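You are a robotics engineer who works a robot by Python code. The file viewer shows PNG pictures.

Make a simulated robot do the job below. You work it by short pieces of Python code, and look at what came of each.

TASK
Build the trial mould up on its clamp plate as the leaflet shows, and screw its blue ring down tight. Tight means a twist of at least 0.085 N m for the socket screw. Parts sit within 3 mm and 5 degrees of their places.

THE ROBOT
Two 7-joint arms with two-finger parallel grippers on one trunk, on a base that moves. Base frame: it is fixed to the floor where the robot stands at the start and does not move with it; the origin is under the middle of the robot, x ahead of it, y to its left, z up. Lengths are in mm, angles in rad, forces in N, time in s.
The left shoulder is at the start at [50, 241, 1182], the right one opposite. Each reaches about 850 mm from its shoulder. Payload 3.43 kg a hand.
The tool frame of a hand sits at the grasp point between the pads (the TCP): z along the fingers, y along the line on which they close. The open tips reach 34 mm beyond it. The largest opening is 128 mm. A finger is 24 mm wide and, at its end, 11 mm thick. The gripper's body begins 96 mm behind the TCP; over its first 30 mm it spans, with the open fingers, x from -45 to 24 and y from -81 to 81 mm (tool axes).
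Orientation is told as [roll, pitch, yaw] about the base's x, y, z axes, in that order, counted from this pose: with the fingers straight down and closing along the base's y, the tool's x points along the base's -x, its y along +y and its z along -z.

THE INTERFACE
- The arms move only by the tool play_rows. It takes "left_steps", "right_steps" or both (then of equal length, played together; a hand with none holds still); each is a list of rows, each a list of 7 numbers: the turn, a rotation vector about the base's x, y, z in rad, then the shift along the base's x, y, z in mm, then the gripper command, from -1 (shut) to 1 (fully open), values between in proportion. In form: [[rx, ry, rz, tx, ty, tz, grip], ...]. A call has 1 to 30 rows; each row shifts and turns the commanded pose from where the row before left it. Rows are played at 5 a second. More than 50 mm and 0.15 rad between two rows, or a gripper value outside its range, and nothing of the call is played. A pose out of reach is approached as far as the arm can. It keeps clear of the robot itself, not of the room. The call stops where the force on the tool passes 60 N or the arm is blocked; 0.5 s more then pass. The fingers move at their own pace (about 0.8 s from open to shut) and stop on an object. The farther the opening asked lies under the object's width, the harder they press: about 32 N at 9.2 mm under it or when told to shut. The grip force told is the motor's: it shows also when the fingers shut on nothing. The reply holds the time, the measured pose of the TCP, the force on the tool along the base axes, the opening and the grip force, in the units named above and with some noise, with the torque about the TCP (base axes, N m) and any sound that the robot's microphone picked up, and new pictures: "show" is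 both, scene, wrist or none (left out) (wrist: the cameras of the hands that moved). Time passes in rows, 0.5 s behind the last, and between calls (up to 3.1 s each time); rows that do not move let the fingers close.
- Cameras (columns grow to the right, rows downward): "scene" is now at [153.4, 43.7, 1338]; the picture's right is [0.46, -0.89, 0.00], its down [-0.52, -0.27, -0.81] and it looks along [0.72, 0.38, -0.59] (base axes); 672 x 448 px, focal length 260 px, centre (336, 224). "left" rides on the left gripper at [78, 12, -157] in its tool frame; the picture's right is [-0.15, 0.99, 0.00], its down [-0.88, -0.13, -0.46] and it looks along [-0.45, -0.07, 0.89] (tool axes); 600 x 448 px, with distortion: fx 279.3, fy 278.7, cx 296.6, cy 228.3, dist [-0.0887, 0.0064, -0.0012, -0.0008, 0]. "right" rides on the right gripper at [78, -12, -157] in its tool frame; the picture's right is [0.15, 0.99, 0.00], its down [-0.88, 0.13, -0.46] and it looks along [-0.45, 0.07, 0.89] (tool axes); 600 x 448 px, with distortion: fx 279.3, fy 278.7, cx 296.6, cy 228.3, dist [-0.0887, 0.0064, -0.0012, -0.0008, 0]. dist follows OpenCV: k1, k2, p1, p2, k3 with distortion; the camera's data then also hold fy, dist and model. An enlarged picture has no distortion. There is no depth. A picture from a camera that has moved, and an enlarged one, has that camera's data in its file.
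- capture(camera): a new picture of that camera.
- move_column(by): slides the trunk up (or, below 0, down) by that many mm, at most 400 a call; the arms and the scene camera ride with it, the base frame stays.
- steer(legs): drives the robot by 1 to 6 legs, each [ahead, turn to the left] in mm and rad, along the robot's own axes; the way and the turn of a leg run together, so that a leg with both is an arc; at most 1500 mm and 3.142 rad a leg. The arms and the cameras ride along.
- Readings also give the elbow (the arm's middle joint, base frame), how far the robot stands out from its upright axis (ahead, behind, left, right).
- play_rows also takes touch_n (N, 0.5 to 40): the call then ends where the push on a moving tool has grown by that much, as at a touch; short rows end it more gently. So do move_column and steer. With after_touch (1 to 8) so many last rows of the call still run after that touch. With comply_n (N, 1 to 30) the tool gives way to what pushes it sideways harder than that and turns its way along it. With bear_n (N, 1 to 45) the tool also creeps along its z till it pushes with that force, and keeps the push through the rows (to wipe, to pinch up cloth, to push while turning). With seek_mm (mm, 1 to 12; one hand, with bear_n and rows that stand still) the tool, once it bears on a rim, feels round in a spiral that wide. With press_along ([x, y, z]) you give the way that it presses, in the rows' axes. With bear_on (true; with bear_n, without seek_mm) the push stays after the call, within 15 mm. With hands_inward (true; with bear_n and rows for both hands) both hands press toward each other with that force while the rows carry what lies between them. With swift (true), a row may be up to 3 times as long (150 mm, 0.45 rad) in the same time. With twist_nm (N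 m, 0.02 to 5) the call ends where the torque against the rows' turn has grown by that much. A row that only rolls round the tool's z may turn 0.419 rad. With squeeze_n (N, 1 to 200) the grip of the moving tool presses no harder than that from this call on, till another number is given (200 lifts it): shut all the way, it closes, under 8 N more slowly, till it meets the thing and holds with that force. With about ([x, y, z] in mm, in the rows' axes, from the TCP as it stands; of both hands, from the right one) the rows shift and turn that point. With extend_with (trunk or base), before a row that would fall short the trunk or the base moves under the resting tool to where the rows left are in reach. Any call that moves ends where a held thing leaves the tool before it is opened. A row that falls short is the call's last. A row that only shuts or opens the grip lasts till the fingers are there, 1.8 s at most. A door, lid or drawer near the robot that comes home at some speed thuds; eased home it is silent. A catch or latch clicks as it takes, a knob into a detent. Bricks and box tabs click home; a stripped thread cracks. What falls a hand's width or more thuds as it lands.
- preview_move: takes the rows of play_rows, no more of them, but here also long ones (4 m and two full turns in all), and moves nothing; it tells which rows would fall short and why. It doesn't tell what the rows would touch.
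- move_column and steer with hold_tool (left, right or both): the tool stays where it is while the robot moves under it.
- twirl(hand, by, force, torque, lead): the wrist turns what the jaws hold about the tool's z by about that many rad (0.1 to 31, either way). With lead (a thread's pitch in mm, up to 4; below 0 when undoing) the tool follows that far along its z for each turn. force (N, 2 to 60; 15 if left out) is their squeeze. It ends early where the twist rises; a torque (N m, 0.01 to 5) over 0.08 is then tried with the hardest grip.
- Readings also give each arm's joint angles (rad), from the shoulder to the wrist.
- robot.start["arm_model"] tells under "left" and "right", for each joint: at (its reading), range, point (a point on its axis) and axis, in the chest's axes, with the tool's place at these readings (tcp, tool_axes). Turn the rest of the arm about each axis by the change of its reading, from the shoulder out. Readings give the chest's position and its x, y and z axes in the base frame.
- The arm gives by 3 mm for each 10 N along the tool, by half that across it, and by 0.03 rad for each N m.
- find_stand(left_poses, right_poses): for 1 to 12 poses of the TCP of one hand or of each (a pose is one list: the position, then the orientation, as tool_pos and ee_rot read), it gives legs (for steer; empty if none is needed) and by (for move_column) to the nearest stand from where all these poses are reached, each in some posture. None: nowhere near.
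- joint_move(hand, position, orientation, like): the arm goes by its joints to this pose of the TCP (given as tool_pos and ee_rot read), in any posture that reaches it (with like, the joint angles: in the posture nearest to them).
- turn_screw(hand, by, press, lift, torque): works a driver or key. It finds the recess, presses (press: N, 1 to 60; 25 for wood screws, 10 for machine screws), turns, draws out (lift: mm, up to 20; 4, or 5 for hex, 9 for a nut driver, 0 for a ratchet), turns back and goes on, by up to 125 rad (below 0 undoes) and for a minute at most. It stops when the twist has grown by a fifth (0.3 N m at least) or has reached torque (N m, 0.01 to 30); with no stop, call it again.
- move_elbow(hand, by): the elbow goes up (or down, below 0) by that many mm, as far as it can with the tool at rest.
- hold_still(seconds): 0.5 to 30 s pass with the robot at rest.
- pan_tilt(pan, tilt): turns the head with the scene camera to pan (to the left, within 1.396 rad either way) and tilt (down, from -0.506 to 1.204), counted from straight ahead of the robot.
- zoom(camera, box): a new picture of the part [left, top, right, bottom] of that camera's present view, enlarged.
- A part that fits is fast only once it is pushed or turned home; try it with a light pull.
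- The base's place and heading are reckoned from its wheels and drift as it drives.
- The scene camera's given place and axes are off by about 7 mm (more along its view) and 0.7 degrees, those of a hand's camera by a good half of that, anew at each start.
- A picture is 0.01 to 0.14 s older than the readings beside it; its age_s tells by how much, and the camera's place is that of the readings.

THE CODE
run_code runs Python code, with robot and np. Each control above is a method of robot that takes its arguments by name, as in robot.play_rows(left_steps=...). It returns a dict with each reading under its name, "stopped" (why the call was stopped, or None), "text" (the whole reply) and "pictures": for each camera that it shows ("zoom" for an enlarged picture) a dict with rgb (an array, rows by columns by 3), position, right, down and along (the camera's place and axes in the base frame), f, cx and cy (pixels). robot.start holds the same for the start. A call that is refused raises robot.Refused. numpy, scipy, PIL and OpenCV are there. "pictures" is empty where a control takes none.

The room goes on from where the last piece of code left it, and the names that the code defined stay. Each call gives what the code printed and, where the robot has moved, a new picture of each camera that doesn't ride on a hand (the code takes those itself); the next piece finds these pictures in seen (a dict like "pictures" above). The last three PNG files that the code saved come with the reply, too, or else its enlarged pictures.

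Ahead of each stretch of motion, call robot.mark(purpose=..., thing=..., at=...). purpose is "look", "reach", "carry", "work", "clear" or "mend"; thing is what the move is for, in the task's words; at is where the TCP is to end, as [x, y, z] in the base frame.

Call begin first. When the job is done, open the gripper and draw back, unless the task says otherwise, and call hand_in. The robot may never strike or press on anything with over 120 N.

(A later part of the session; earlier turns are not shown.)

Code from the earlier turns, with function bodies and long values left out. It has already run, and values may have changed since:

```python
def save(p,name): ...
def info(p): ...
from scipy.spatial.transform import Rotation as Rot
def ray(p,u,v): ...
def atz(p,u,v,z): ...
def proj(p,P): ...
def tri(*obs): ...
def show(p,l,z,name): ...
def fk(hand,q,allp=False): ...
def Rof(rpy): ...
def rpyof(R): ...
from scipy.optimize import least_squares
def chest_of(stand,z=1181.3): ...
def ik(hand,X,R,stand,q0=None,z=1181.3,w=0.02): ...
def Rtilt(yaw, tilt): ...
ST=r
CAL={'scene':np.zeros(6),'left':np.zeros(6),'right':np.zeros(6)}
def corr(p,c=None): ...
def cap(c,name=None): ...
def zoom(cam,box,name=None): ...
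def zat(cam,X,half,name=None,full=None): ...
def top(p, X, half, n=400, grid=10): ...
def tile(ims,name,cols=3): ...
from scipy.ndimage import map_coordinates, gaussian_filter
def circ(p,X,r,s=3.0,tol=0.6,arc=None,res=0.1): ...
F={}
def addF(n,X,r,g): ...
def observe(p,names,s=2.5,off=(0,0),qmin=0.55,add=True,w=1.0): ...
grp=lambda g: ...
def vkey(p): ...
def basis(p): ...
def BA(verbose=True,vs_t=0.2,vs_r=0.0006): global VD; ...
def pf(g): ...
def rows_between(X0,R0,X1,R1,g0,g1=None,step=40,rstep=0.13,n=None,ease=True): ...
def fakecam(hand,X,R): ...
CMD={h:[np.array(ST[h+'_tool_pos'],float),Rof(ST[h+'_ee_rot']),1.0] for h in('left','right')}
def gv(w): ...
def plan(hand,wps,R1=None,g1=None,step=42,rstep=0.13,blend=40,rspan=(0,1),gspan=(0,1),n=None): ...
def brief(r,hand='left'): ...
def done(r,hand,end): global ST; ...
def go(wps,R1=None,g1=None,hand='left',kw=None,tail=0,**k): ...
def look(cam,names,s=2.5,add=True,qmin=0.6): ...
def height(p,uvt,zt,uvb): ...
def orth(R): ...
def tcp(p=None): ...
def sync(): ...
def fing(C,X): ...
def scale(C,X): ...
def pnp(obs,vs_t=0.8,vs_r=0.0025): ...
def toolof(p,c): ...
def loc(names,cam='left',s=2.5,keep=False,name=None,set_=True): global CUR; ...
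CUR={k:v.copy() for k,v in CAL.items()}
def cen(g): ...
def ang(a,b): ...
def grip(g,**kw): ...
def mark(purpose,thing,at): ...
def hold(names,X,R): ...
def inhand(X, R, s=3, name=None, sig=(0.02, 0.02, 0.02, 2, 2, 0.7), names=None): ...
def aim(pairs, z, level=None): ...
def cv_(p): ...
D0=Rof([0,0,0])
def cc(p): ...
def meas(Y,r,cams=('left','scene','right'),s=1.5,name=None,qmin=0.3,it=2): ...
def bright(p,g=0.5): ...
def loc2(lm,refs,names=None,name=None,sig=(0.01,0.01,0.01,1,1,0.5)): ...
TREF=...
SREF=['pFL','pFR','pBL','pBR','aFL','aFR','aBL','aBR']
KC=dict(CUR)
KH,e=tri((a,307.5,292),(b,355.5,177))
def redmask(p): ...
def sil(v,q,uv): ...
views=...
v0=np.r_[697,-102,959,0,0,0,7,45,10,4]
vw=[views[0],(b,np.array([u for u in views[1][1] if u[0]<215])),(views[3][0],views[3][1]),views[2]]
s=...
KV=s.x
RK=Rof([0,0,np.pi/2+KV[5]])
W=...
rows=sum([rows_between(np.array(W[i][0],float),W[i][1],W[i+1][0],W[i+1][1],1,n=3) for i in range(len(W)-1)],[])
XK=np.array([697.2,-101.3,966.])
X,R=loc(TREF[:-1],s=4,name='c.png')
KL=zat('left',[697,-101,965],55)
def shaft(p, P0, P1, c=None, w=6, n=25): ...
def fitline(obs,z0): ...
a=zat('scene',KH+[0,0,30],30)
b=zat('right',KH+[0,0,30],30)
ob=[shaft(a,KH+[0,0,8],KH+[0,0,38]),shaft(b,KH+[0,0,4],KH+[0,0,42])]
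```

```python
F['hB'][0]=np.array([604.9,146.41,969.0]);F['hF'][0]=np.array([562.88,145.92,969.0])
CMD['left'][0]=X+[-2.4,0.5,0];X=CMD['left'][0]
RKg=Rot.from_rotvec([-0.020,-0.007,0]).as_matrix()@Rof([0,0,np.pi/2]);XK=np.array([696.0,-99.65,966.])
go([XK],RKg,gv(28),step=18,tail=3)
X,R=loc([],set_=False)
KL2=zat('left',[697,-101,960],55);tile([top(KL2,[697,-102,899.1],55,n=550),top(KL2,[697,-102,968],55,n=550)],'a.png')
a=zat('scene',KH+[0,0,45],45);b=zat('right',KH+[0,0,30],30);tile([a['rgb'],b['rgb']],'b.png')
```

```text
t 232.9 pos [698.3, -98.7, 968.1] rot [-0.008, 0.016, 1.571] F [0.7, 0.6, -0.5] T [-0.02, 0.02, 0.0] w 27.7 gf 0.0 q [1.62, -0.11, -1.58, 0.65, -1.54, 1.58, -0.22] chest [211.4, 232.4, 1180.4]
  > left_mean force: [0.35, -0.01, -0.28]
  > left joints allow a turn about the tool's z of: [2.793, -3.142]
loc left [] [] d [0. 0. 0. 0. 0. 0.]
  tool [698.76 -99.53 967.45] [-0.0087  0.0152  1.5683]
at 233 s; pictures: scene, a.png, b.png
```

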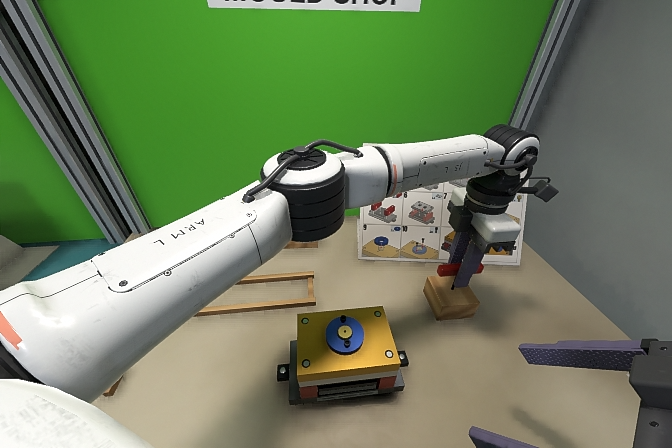

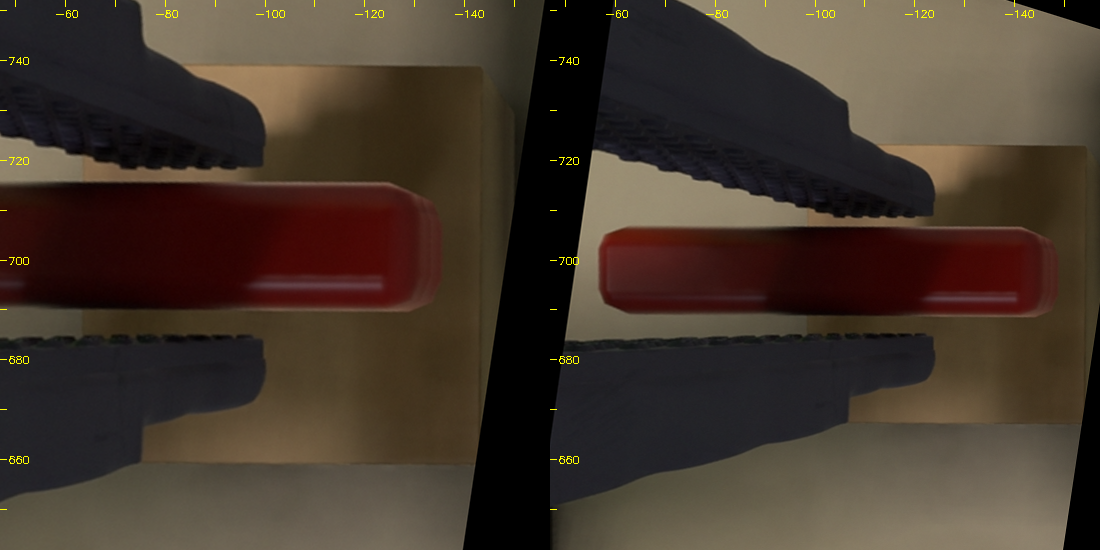

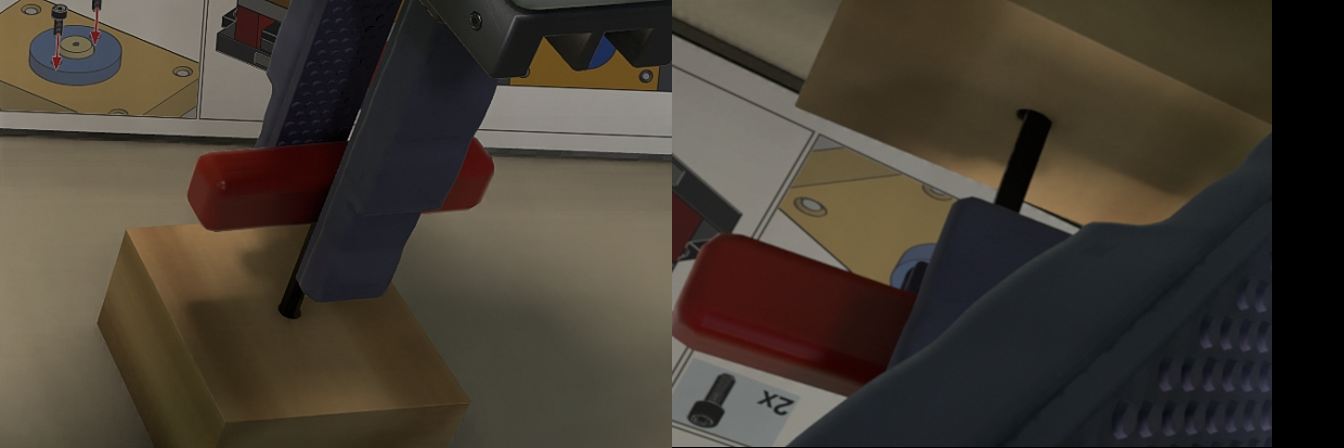

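```python
Xc,Rc=CMD['left'][:2]
go([Xc+[-0.6,-1.2,0]],Rot.from_rotvec([-0.003,0,0]).as_matrix()@Rc,gv(22),n=1,tail=1)
grip(-1)
X,R=loc([],set_=False)
KL3=zat('left',[697,-101,960],55);tile([top(KL3,[697,-102,899.1],55,n=550),top(KL3,[697,-102,968],55,n=550)],'a.png')
a=zat('scene',KH+[0,0,30],30);b=zat('right',KH+[0,0,30],30);tile([a['rgb'],b['rgb']],'b.png')
ob=[shaft(a,KH+[0,0,5],KH+[0,0,14],w=4),shaft(b,KH+[0,0,4],KH+[0,0,24])];print(fitline(ob,960),fitline(ob,899)[0])
KGRIP=(X.copy(),R.copy(),dict(ST))
```

```text
t 233.6 pos [697.0, -99.6, 967.8] rot [-0.008, 0.024, 1.57] F [0.0, 0.0, 0.9] T [0.06, 0.02, -0.03] w 21.6 gf 0.1 q [1.62, -0.11, -1.57, 0.66, -1.54, 1.58, -0.22] chest [211.3, 232.2, 1180.4]
  > left joints allow a turn about the tool's z of: [2.793, -3.142]
t 234.3 pos [697.0, -99.6, 967.8] rot [-0.008, 0.024, 1.57] F [0.3, -0.3, 0.0] T [0.02, -0.01, -0.02] w 16.8 gf 31.9 q [1.62, -0.11, -1.57, 0.66, -1.54, 1.58, -0.22] chest [211.4, 232.4, 1180.4]
  > left_mean force: [0.09, 0.15, 0.16]
  > left joints allow a turn about the tool's z of: [2.793, -3.142]
loc left [] [] d [0. 0. 0. 0. 0. 0.]
  tool [ 697.58 -100.99  967.06] [-0.0067  0.024   1.5705]
(array([695.75607799, -99.75115726,  -0.01381592,   0.02082559]), np.float64(0.016533430834303142), [25, 25]) [ 696.59884888 -101.02151805   -0.01381592    0.02082559]
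at 234 s; pictures: scene, a.png, b.png
```

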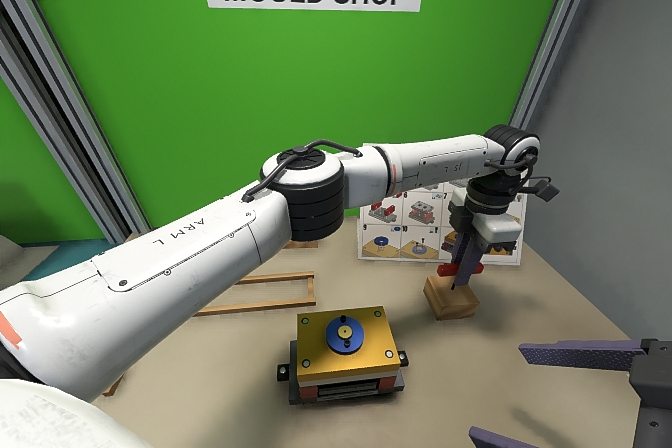

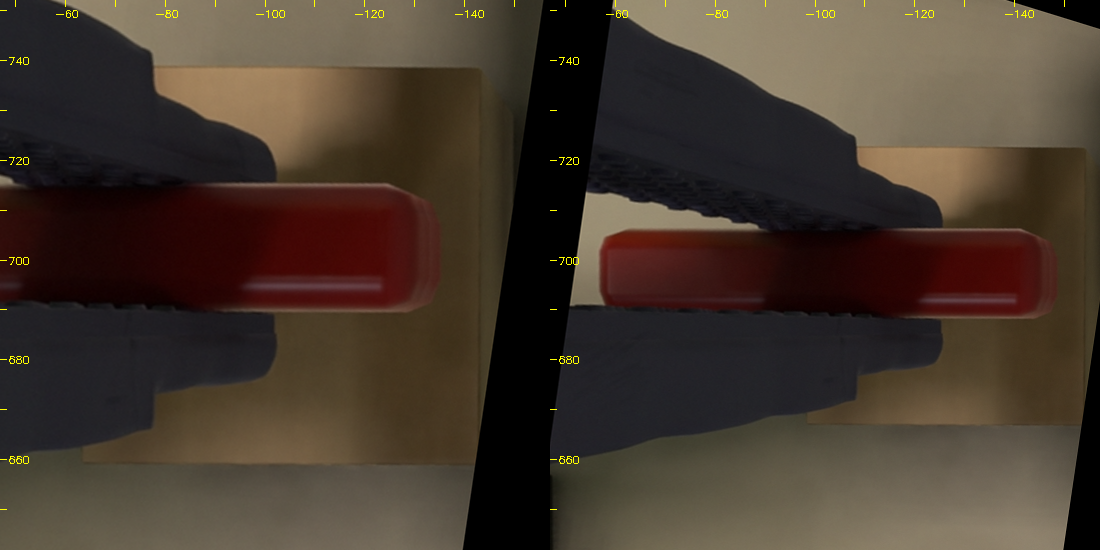

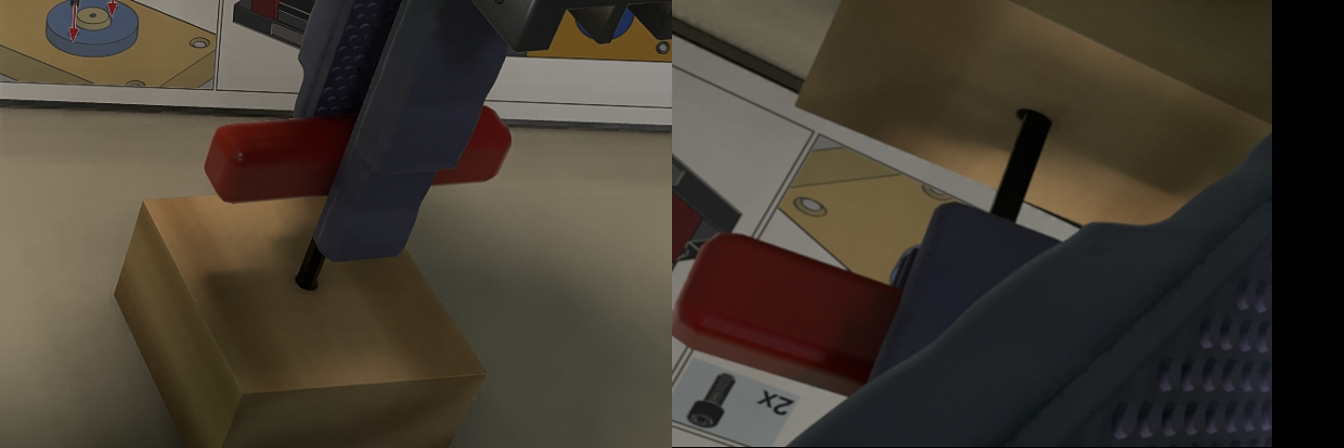

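```python
CMD['left'][0]=X+[-1.9,1.3,0];CMD['left'][1]=R;X=CMD['left'][0];KHOME=(X.copy(),R.copy())
mark('carry','T-handle hex key',[F['hB'][0][0],F['hB'][0][1],1080])
go([X+[-0.3,0.6,62]],step=8,kw=dict(touch_n=8),tail=2)
X,R=loc(['mR','aFR','aBR','pFR','pBR'],set_=False)
loc(SREF,'scene');loc(['pFR','pBR','aFR','aBR'],'right')
a=zat('scene',KH+[0,0,45],45);b=zat('right',KH+[0,0,30],30);tile([a['rgb'],b['rgb']],'b.png')
```

```text
t 237.6 pos [698.6, -100.3, 1029.5] rot [-0.008, 0.023, 1.57] F [-0.6, 0.1, -0.9] T [-0.03, 0.03, 0.0] w 16.8 gf 32.2 q [1.72, -0.14, -1.54, 0.58, -1.5, 1.68, -0.26] chest [211.4, 232.3, 1180.4]
  > left_mean force: [0.06, 0.19, -0.22]
  > left joints allow a turn about the tool's z of: [2.618, -3.142]
loc left [] [] d [0. 0. 0. 0. 0. 0.]
  tool [ 699.85  -99.02 1028.77] [-0.007   0.024   1.5674]
loc scene ['pFL', 'pFR', 'pBL', 'pBR', 'aFL', 'aFR', 'aBL', 'aBR'] [0.04 0.09 0.06 0.07 0.01 0.04 0.01 0.12] d [-0.0001  0.0001  0.0004  0.0117  0.0032 -0.0159]
loc right ['pFR', 'pBR', 'aFR', 'aBR'] [0.07 0.04 0.04 0.06] d [-0.0001  0.0004  0.001   0.3208  0.2601 -0.1519]
at 238 s; pictures: scene, b.png
```

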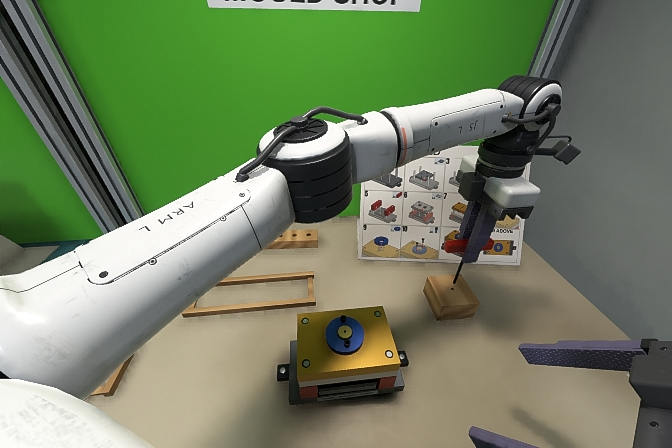

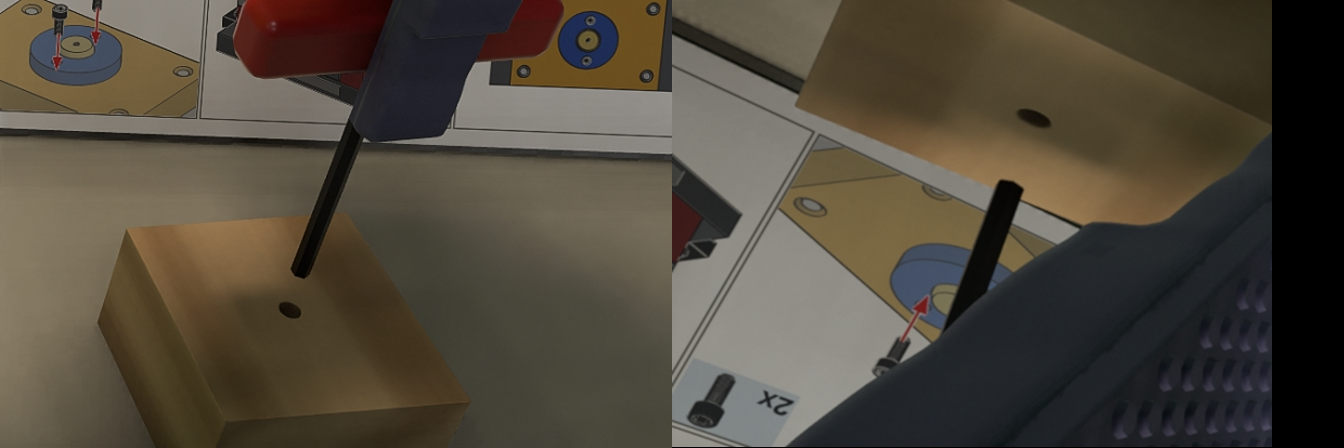

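```python
T,e=tri((cc(a),301,271),(cc(b),339,185));KH2,e2=tri((cc(a),290,310),(cc(b),362,118));print(T.round(1),e,KH2.round(1),e2)
KH2=meas(KH2,3.8,cams=('scene','right'),s=1)
ob=[shaft(a,T+[0,0,5],T+[0,1,60],w=4),shaft(b,T+[0,0,3],T+[0,0.5,22],w=4)];print(fitline(ob,T[2]))
KLEN=X[2]-T[2];print('length below TCP',KLEN)
assert 100<KLEN<125
P=F['hB'][0];Xc=CMD['left'][0];ZH=P[2]+0.4+KLEN
R90=Rof([0,0,np.pi/2])
wp=[[Xc[0]-15,Xc[1]+35,ZH+22],[P[0],P[1],ZH+24],[P[0],P[1],ZH+12]];k=dict(blend=[35,10],step=35)
pv=robot.preview_move(left_steps=plan('left',wp,R90,**k)[0])['text'];print(pv)
if pv.startswith('every'):
    go(wp,R90,tail=5,**k)
    X,R=loc(TREF[:-1],s=3.5)
    loc(SREF,'scene');loc(['pFR','pBR','aFR','aBR'],'right')
    T=X+R@[0,0,KLEN];print(T.round(2))
    a=zat('scene',T+[0,0,20],30);b=zat('right',T+[0,0,20],30);tile([bright(a,.7),bright(b,.7)],'b.png');cap('left','a.png')
    ob=[shaft(a,T+[0,0,12],T+[0,0,50],w=4),shaft(b,T+[0,0,3],T+[0,0,60],w=4)];print(fitline(ob,T[2]),proj(cc(b),T))
```

```text
[ 698.6 -101.5  916.2] [0.6263446933271556, 0.6263446933272209] [ 697.2 -102.   899.3] [0.233444156937564, 0.23344415693740866]
meas [ 697.42 -102.05  899.24] [0.14 0.14] [('scene', [697.55, -102.19, 899.25], np.float64(3.41), 0.97), ('right', [697.16, -101.99, 899.25], np.float64(3.35), 0.76)]
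(array([ 698.60257818, -101.13166908,   -0.01249689,    0.02063924]), np.float64(0.00826240445163638), [25, 25])
length below TCP 112.61801599415821
every row is in reach
t 240.9 pos [608.7, 145.0, 1092.6] rot [-0.005, -0.003, 1.572] F [-0.2, 0.5, -1.3] T [0.0, 0.01, -0.01] w 16.8 gf 32.1 q [1.91, 0.69, -1.46, 1.95, -1.21, 1.77, 0.33] chest [211.4, 232.3, 1180.2]
  > left_mean force: [-0.15, -0.04, -0.11]
  > left joints allow a turn about the tool's z of: [3.316, -2.793]
loc left ['pFL', 'pFR', 'pBR', 'aFL', 'aFR', 'aBR'] [0.1  0.05 0.13 0.08 0.02 0.07] d [ 0.0002  0.0022 -0.0002  0.5684  0.3206 -0.714 ]
  tool [ 607.38  144.8  1092.76] [-0.0035 -0.0018  1.5694]
loc scene ['pFL', 'pFR', 'pBL', 'pBR', 'aFL', 'aFR', 'aBL', 'aBR'] [0.02 0.03 0.01 0.07 0.05 0.06 0.04 0.08] d [-0.      0.0004  0.0005 -0.001   0.0657  0.1172]
loc right ['pFR', 'pBR', 'aFR', 'aBR'] [0.06 0.03 0.04 0.03] d [-0.0001  0.0005  0.0011  0.3081  0.3015 -0.1154]
[607.77 145.01 980.15]
(array([607.91207114, 145.48305155,   0.00557688,  -0.00988442]), np.float64(0.028283016456533562), [25, 20]) [[299.62678727 132.98899701]]
at 241 s; pictures: scene, b.png, a.png
```

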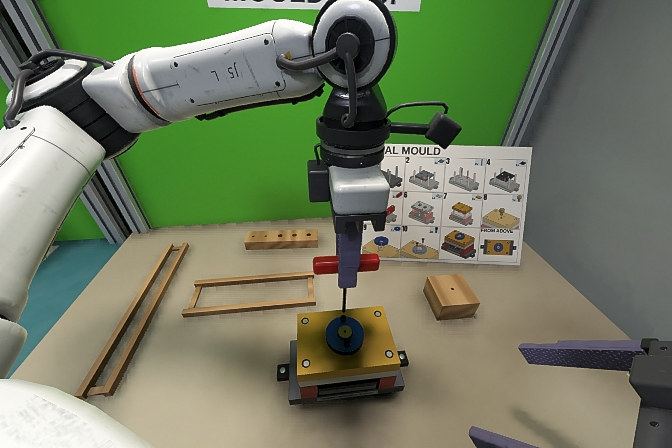

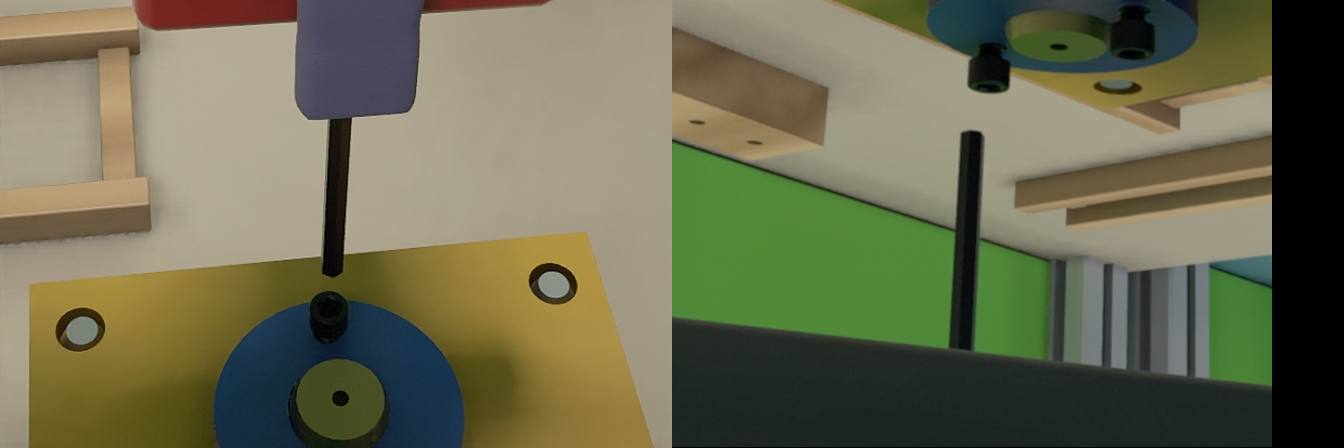

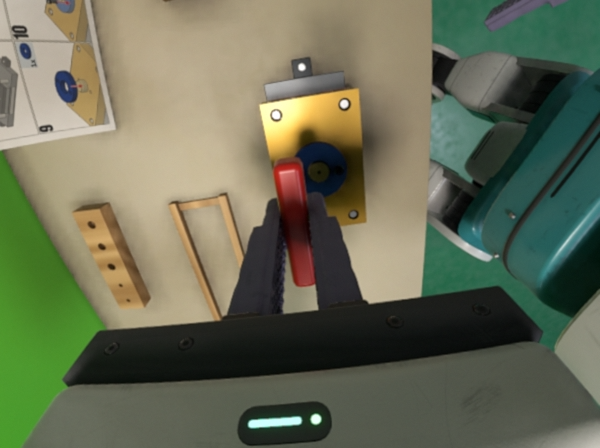

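```python
KLEN=112.4
def keytip(show=True):
    X,R=loc(TREF[:-1],s=3.5);loc(SREF,'scene');loc(['pFR','pBR','aFR','aBR'],'right');T=X+R@[0,0,KLEN]
    a=zat('scene',T+[0,0,20],30);b=zat('right',T+[0,0,20],30)
    if show:tile([bright(a,.7),bright(b,.7)],'b.png')
    ob=[shaft(a,T+[0,0,16],T+[0,0,50],w=4),shaft(b,T+[0,0,8],T+[0,0,45],w=4)];v,m,n=fitline(ob,T[2])
    print('tip by hand',T.round(2),'by shaft',v.round(4),round(m,3),n);return X,R,np.r_[v[:2],T[2]],v[2:]
dd=P+[0,0,5.6]-np.array([607.9,145.45,980.3])
go([X+dd*[0.7,0.8,1]],Rot.from_rotvec([-0.003,-0.002,0]).as_matrix()@R,n=2,tail=3)
X,R,T,ln=keytip();print((P-T).round(2))
```

```text
t 242.0 pos [605.8, 145.2, 1087.7] rot [-0.005, -0.003, 1.572] F [0.4, -1.1, -0.2] T [-0.01, 0.0, 0.02] w 16.8 gf 31.9 q [1.9, 0.69, -1.47, 1.97, -1.22, 1.76, 0.34] chest [211.4, 232.4, 1180.2]
  > left_mean force: [0.19, -0.1, -0.72]
  > left joints allow a turn about the tool's z of: [3.316, -2.793]
loc left ['pFL', 'pFR', 'pBR', 'aFL', 'aFR', 'aBR'] [0.07 0.06 0.11 0.08 0.01 0.08] d [ 0.001   0.0017  0.0004  0.738  -0.0734  0.32  ]
  tool [ 605.73  145.93 1087.29] [-0.0027 -0.001   1.569 ]
loc scene ['pFL', 'pFR', 'pBL', 'pBR', 'aFL', 'aFR', 'aBL', 'aBR'] [0.07 0.12 0.02 0.07 0.06 0.06 0.01 0.12] d [-0.0003  0.0001  0.0003  0.0204 -0.046   0.0899]
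loc right ['pFR', 'pBR', 'aFR', 'aBR'] [0.1  0.04 0.09 0.01] d [-0.0004  0.0002  0.0006  0.3332  0.1724 -0.2558]
tip by hand [606.03 146.04 974.89] by shaft [605.942  146.5857   0.0081  -0.0106] 0.021 [25, 25]
[-1.04 -0.18 -5.89]
at 242 s; pictures: scene, b.png
```

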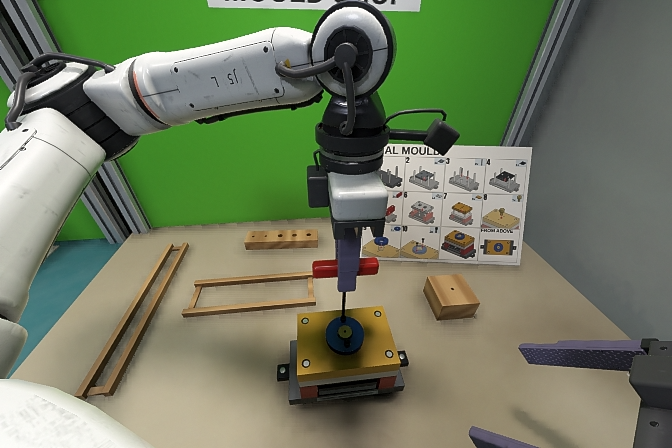

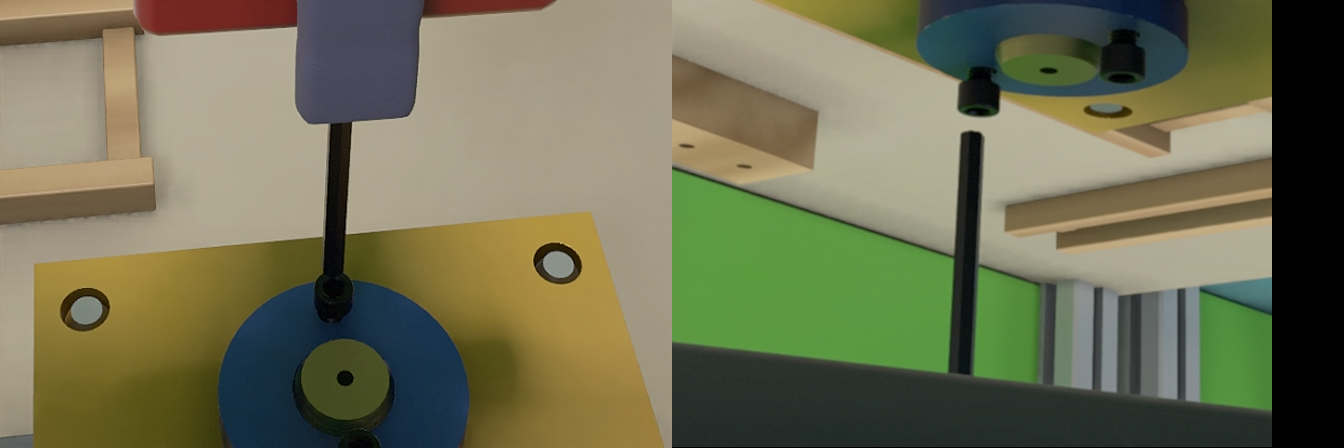

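```python
mark('work','far socket screw',[P[0],P[1],1075])
go([X+[-0.7,0,-1]],n=1)
r=robot.turn_screw(hand='left',by=40,press=10,lift=5,torque=0.16);done(r,'left',CMD['left']);print(r['stopped'])
X,R,T,ln=keytip();print((P-T).round(2))
a=zat('right',[584,146,965],20);b=zat('scene',[584,146,965],20);tile([bright(a,.7),bright(b,.7)],'a.png')
```

```text
t 242.7 pos [606.6, 145.5, 1085.4] rot [-0.005, -0.003, 1.572] F [0.3, -0.2, -1.1] T [-0.02, 0.02, 0.01] w 16.8 gf 32.0 q [1.9, 0.69, -1.47, 1.97, -1.22, 1.75, 0.34] chest [211.4, 232.3, 1180.2]
  > left joints allow a turn about the tool's z of: [3.316, -2.793]
t 302.4 pos [604.0, 145.3, 1085.5] rot [0.013, 0.007, -1.274] F [-0.2, 0.0, -1.0] T [0.02, 0.03, 0.0] w 16.8 gf 32.6 q [1.73, 0.66, -1.27, 1.98, -1.29, 1.89, -2.45] chest [212.7, 232.2, 1178.5]
  > turned: 6.667
None
loc left ['pFL', 'pFR', 'pBL', 'aFL', 'aFR', 'aBL'] [0.14 0.02 0.05 0.08 0.01 0.06] d [-0.0009 -0.0002 -0.0018 -0.2034  0.4681 -0.5171]
  tool [ 603.66  146.46 1084.08] [ 0.0118  0.006  -1.2758]
loc scene ['pFL', 'pFR', 'pBL', 'pBR', 'aFL', 'aFR', 'aBL', 'aBR'] [0.04 0.02 0.04 0.15 0.05 0.06 0.04 0.11] d [-0.0002  0.0002  0.0004  0.0107  0.0051  0.103 ]
loc right ['pFR', 'pBR', 'aFR', 'aBR'] [0.04 0.05 0.02 0.03] d [-0.0003  0.0003  0.0008  0.3556  0.2226 -0.2377]
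tip by hand [604.74 147.49 971.69] by shaft [605.2687 147.1418  -0.0286  -0.0264] 0.026 [25, 25]
[-0.37 -0.73 -2.69]
at 302 s; pictures: scene, b.png, a.png
```

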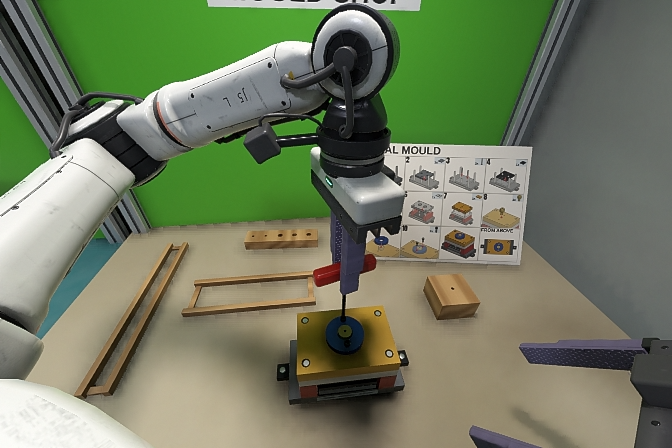

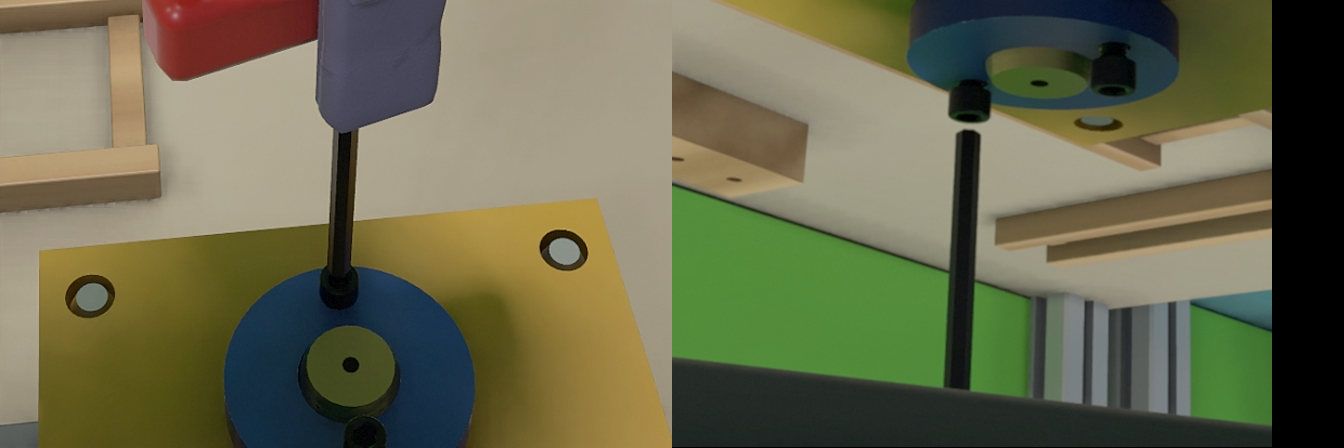

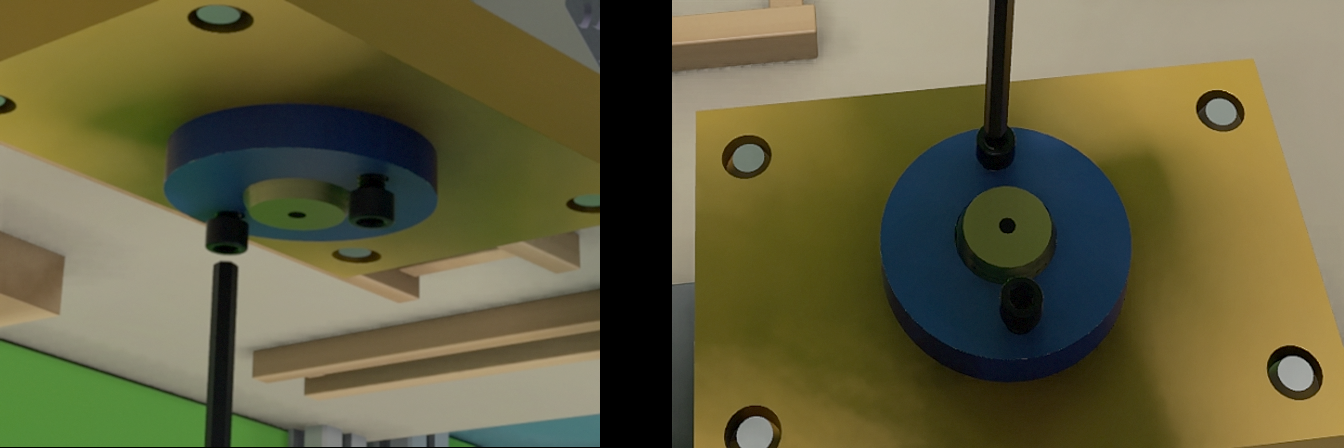

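```python
def headz(n):
    # top of a screw head from the right camera's side view, with x,y known
    P=F[n][0];best=None;p=zat('right',P,10);old=CAL['right'];CAL['right']=CUR['right']
    try:
        q=corr(p);g=gaussian_filter(np.sqrt(np.asarray(p['rgb']).astype(float).mean(2)+4),0.7)
        d=P[:2]-q['position'][:2];d/=np.linalg.norm(d);zs=np.arange(963.5,971.5,0.05)
        uv=proj(q,[[P[0]+4.7*d[0],P[1]+4.7*d[1],z] for z in zs]);v=map_coordinates(g,[uv[:,1],uv[:,0]],order=3)
        return zs[np.gradient(v).argmax()]
    finally:CAL['right']=old
print('heads',headz('hB'),headz('hF'))
def roll(a,g=-1,**kw):
    X,R=CMD['left'][:2];n=int(np.ceil(abs(a)/0.40));z=-Rof(ST['left_ee_rot'])[:,2] if kw.pop('own',False) else np.array([0,0,1.])
    r=robot.play_rows(left_steps=[[*(z*a/n),0,0,0,g]]*n+[[0,0,0,0,0,0,g]]*2,**kw)
    return done(r,'left',[X,Rot.from_rotvec(z*a).as_matrix()@R,g])
go([[P[0],P[1],X[2]+1.5]],Rof([0,0,rpyof(R)[2]]),n=1)
try: roll(4.9)
except robot.Refused as e: print('refused',e)
X,R,T,ln=keytip();print((P-T).round(2));cap('left','a.png')
```

```text
heads 967.4999999999964 968.8999999999951
t 303.1 pos [605.8, 145.1, 1084.8] rot [0.002, 0.001, -1.275] F [0.3, 0.5, -0.1] T [0.07, -0.02, -0.03] w 16.8 gf 32.3 q [1.74, 0.67, -1.29, 1.97, -1.28, 1.87, -2.47] chest [211.1, 233.0, 1178.9]
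  > left joints allow a turn about the tool's z of: [0.524, -5.934]
t 306.3 pos [606.4, 146.6, 1085.6] rot [-0.001, -0.002, -2.657] F [-0.4, 0.5, 0.6] T [0.01, -0.02, 0.01] w 16.8 gf 32.1 q [2.35, 0.64, -2.0, 1.97, -0.98, 1.42, 2.22] chest [211.0, 232.8, 1178.4]
  > left_mean force: [0.23, 0.04, -0.47]
  > left joints allow a turn about the tool's z of: [5.411, -1.047]
loc left ['pFL', 'pBL', 'pBR', 'aFL', 'aBL', 'aBR'] [0.09 0.04 0.06 0.1  0.04 0.05] d [-0.0011  0.0017  0.0001  0.5991  0.2507  0.6896]
  tool [ 605.63  147.17 1084.83] [ 0.0016 -0.0018 -2.6585]
loc scene ['pFL', 'pFR', 'pBL', 'pBR', 'aFL', 'aFR', 'aBL', 'aBR'] [0.02 0.02 0.02 0.06 0.03 0.03 0.02 0.1 ] d [-0.0003  0.0001  0.0002 -0.0062 -0.0549  0.1015]
loc right ['pFR', 'pBR', 'aFR', 'aBR'] [0.07 0.03 0.04 0.05] d [ 0.0001  0.0004  0.0012  0.2822  0.2613 -0.0963]
tip by hand [605.53 146.91 972.43] by shaft [604.8621 146.4267   0.0147   0.0014] 0.03 [25, 25]
[ 0.04 -0.02 -3.43]
at 306 s; pictures: scene, b.png, a.png
```

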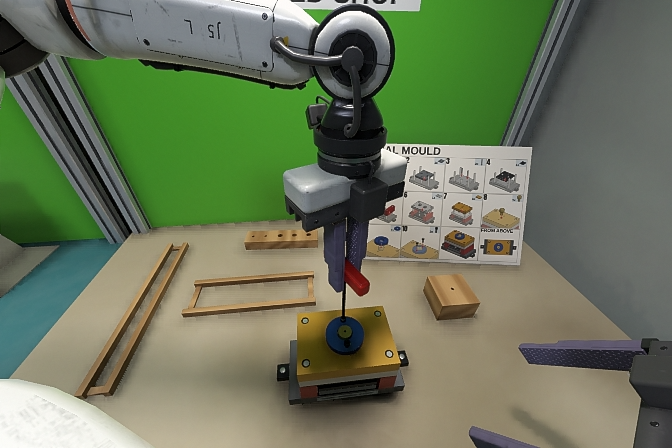

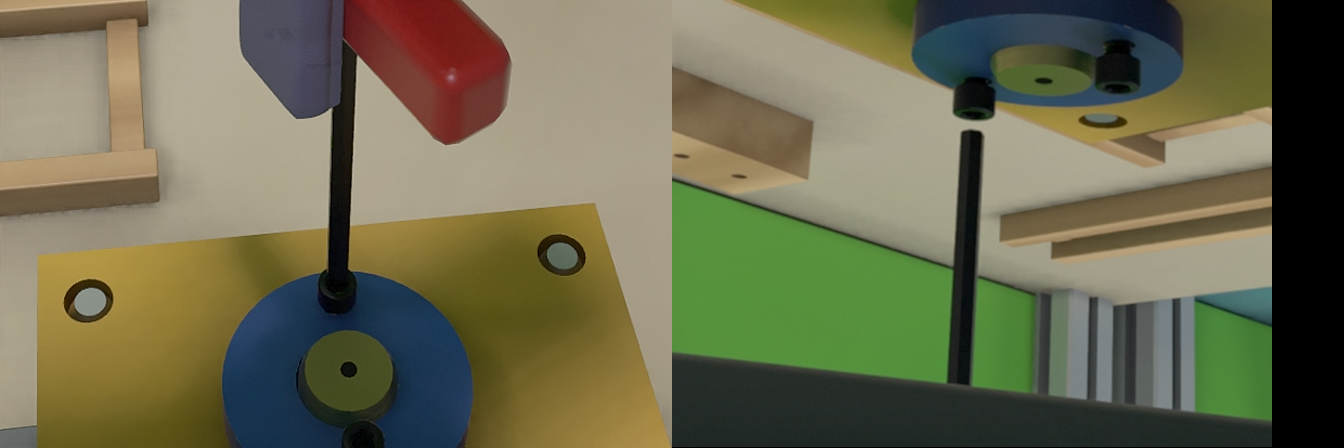

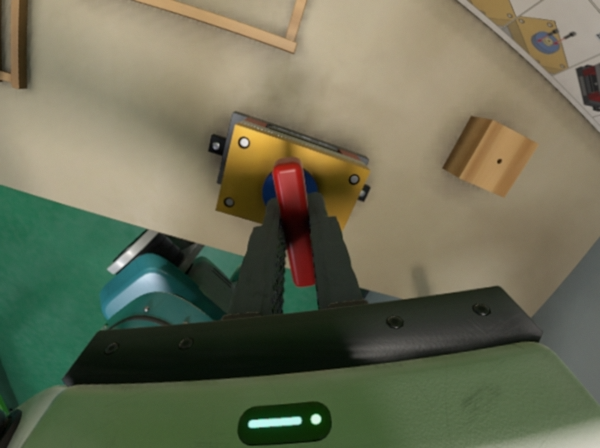

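```python
r=robot.turn_screw(hand='left',by=30,press=10,lift=5,torque=0.16);done(r,'left',CMD['left']);print(r['stopped'])
X,R,T,ln=keytip();print((P-T).round(2));print('heads',headz('hB'),headz('hF'))
```

```text
t 364.6 pos [605.0, 146.7, 1082.4] rot [0.008, 0.01, -1.284] F [-0.1, 0.5, 0.5] T [0.02, 0.01, 0.0] w 16.8 gf 32.2 q [1.71, 0.66, -1.26, 1.98, -1.3, 1.9, -2.47] chest [211.1, 232.8, 1178.9]
  > turned: 5.62
None
loc left ['pFL', 'pFR', 'pBL', 'aFL', 'aFR', 'aBL'] [0.09 0.02 0.02 0.04 0.02 0.06] d [ 0.0001  0.0016 -0.      0.5888  0.1558 -0.7881]
  tool [ 604.03  147.02 1081.9 ] [ 0.0081  0.0089 -1.286 ]
loc scene ['pFL', 'pFR', 'pBL', 'pBR', 'aFL', 'aFR', 'aBL', 'aBR'] [0.06 0.04 0.04 0.08 0.03 0.04 0.04 0.08] d [ 0.0003  0.0003  0.0006 -0.0241  0.1203  0.0076]
loc right ['pFR', 'pBR', 'aFR', 'aBR'] [0.05 0.05 0.01 0.03] d [-0.0001  0.0003  0.0009  0.3385  0.2109 -0.2101]
tip by hand [604.63 148.24 969.51] by shaft [604.7377 147.4422  -0.0053  -0.0078] 0.013 [25, 25]
[ 0.16 -1.03 -0.51]
heads 965.5499999999981 968.8999999999951
at 365 s; pictures: scene, b.png
```

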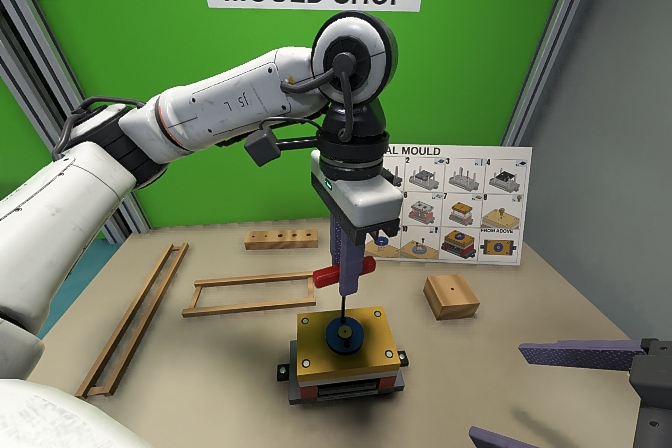

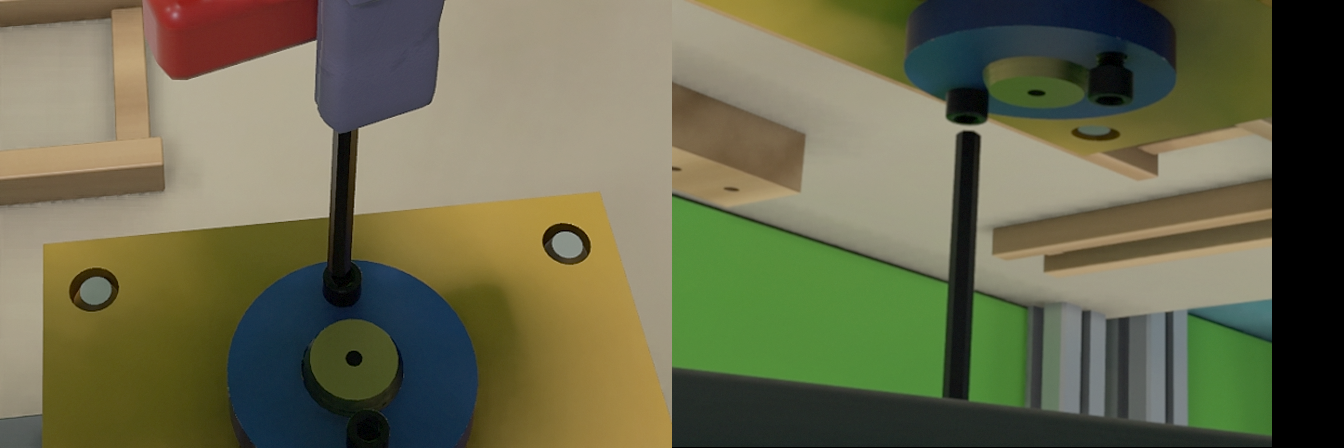

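```python
go([[P[0],P[1],X[2]+1.0]],Rof([0,0,rpyof(R)[2]]),n=1)
roll(4.19)
X,R,T,ln=keytip();print((P-T).round(2))
if np.linalg.norm((P-T)[:2])<1.5:
    r=robot.turn_screw(hand='left',by=20,press=10,lift=5,torque=0.16);done(r,'left',CMD['left']);print(r['stopped'])
    X,R,T,ln=keytip();print((P-T).round(2));print('heads',headz('hB'),headz('hF'))
```

```text
t 365.2 pos [606.1, 145.9, 1083.7] rot [-0.006, 0.0, -1.285] F [-0.6, 0.3, -1.0] T [0.01, -0.02, 0.02] w 16.8 gf 32.2 q [1.73, 0.68, -1.28, 1.97, -1.29, 1.87, -2.48] chest [211.0, 232.8, 1178.9]
  > left joints allow a turn about the tool's z of: [0.524, -6.109]
t 368.2 pos [605.5, 147.7, 1083.9] rot [0.002, -0.001, 2.906] F [-0.2, 0.2, 0.1] T [0.02, 0.01, 0.0] w 16.8 gf 31.7 q [2.23, 0.68, -1.87, 1.98, -1.05, 1.5, 1.56] chest [211.1, 232.8, 1178.6]
  > left_mean force: [-0.14, 0.19, -0.95]
  > left joints allow a turn about the tool's z of: [4.712, -1.92]
loc left ['pFR', 'pBL', 'pBR', 'aFR', 'aBL', 'aBR'] [0.02 0.05 0.03 0.06 0.05 0.08] d [-0.0007  0.0007 -0.0001  0.4648  0.3804  0.4308]
  tool [ 604.68  147.51 1083.04] [ 0.0025 -0.0035  2.9023]
loc scene ['pFL', 'pFR', 'pBL', 'pBR', 'aFL', 'aFR', 'aBL', 'aBR'] [0.03 0.05 0.07 0.09 0.06 0.01 0.03 0.1 ] d [ 0.      0.0003  0.0002 -0.0718  0.0156  0.0418]
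loc right ['pFR', 'pBR', 'aFR', 'aBR'] [0.1  0.04 0.06 0.04] d [-0.0002  0.0005  0.0011  0.3595  0.2869 -0.1627]
tip by hand [604.23 147.34 970.64] by shaft [603.3721 147.5983   0.009   -0.002 ] 0.015 [21, 25]
[ 1.53 -1.19 -1.64]
at 368 s; pictures: scene, b.png
```

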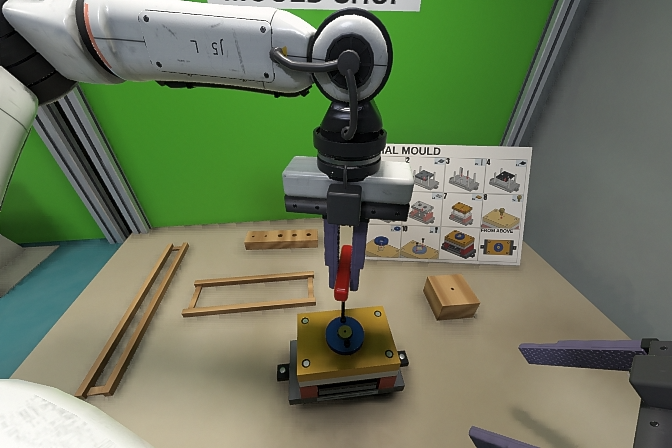

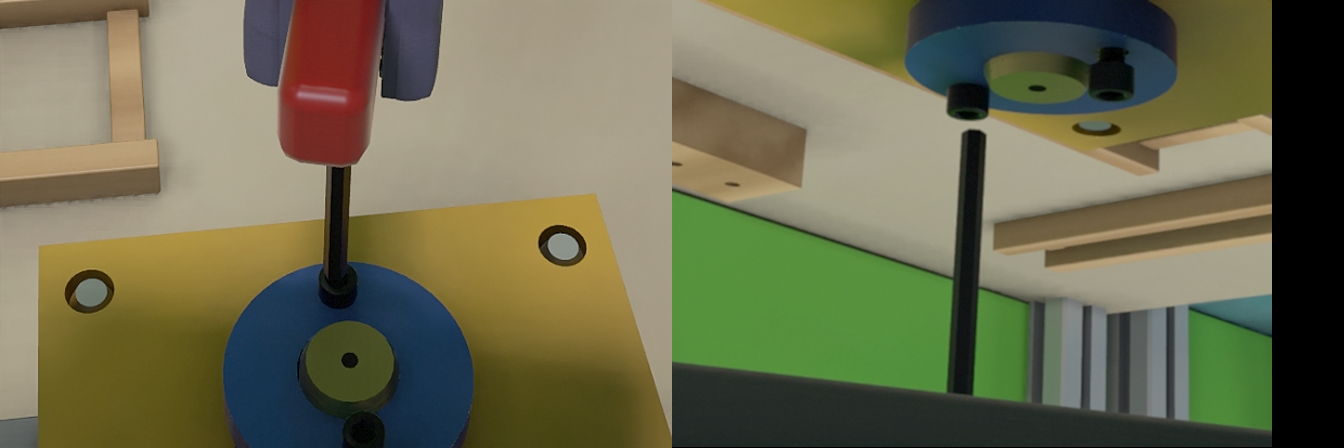

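```python
go([X+np.r_[(P-T)[:2]*0.65,-0.5]],n=1,tail=1)
X,R,T,ln=keytip();print((P-T).round(2))
if np.linalg.norm((P-T)[:2])<1.3:
    r=robot.turn_screw(hand='left',by=20,press=10,lift=5,torque=0.16);done(r,'left',CMD['left']);print(r['stopped'])
    X,R,T,ln=keytip();print((P-T).round(2));print('heads',headz('hB'),headz('hF'))
```

```text
t 368.7 pos [606.6, 147.8, 1083.3] rot [0.001, -0.001, 2.904] F [-0.4, 0.3, -0.8] T [0.04, -0.03, 0.0] w 16.8 gf 31.6 q [2.22, 0.68, -1.87, 1.98, -1.06, 1.5, 1.55] chest [211.1, 232.8, 1178.6]
  > left joints allow a turn about the tool's z of: [4.712, -1.92]
loc left ['pFR', 'pBL', 'pBR', 'aFR', 'aBL', 'aBR'] [0.02 0.05 0.06 0.04 0.06 0.07] d [-0.0011  0.0011 -0.0003  0.3474  0.2483  1.1016]
  tool [ 605.63  147.23 1082.63] [ 0.0019 -0.0027  2.9013]
loc scene ['pFL', 'pFR', 'pBL', 'pBR', 'aFL', 'aFR', 'aBL', 'aBR'] [0.05 0.05 0.03 0.07 0.05 0.04 0.02 0.08] d [-0.0001  0.0002  0.0005 -0.0289  0.0064  0.1527]
loc right ['pFR', 'pBR', 'aFR', 'aBR'] [0.1  0.04 0.07 0.03] d [-0.0001  0.0004  0.001   0.3136  0.2537 -0.1462]
tip by hand [605.29 147.09 970.23] by shaft [605.1036 148.011   -0.0199  -0.0321] 0.026 [19, 25]
[-0.2  -1.6  -1.23]
at 369 s; pictures: scene, b.png
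```

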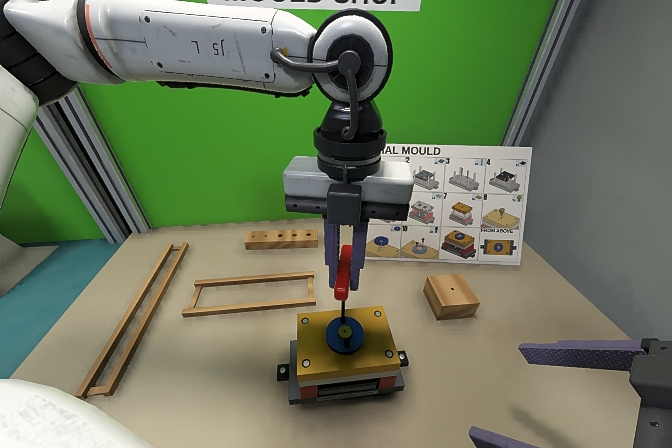

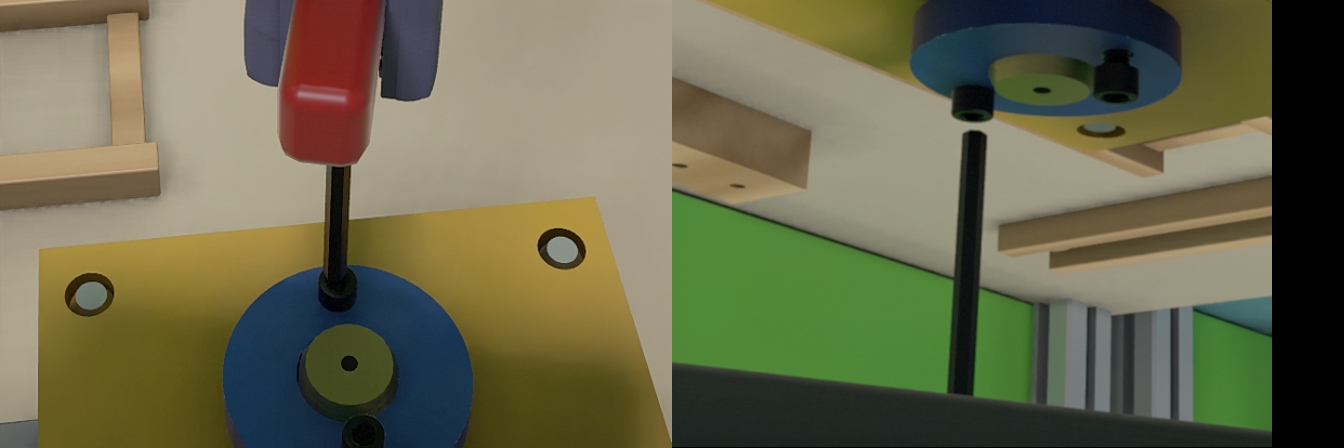

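```python
r=robot.turn_screw(hand='left',by=20,press=10,lift=5,torque=0.16);done(r,'left',CMD['left']);print(r['stopped'])
X,R,T,ln=keytip();print((P-T).round(2));print('heads',headz('hB'),headz('hF'))
```

```text
t 400.6 pos [604.0, 146.3, 1075.2] rot [-0.007, 0.017, 2.234] F [0.1, 0.1, -0.2] T [0.01, -0.03, 0.02] w 16.8 gf 31.9 q [2.02, 0.7, -1.64, 2.01, -1.18, 1.63, 0.98] chest [211.3, 232.3, 1178.7]
  > turned: 0.07
  > stopped: the twist has grown
the twist has grown
loc left ['pFR', 'pBL', 'pBR', 'aFR', 'aBL', 'aBR'] [0.01 0.04 0.06 0.05 0.04 0.07] d [ 0.0003  0.0017 -0.0002  0.6136 -0.0794 -0.3852]
  tool [ 603.47  146.84 1074.96] [-0.0065  0.0174  2.233 ]
loc scene ['pFL', 'pFR', 'pBL', 'pBR', 'aFL', 'aFR', 'aBL', 'aBR'] [0.04 0.02 0.05 0.08 0.03 0.04 0.03 0.09] d [-0.0001  0.0003  0.0004 -0.0696  0.065   0.0983]
loc right ['pFR', 'pBR', 'aFR', 'aBR'] [0.06 0.04 0.03 0.05] d [ 0.      0.0004  0.0011  0.3167  0.2417 -0.1498]
tip by hand [605.24 145.74 962.58] by shaft [604.9717 146.593   -0.0094   0.0054] 0.026 [25, 25]
[-0.07 -0.18  6.42]
heads 963.8499999999997 968.999999999995
at 401 s; pictures: scene, b.png
```

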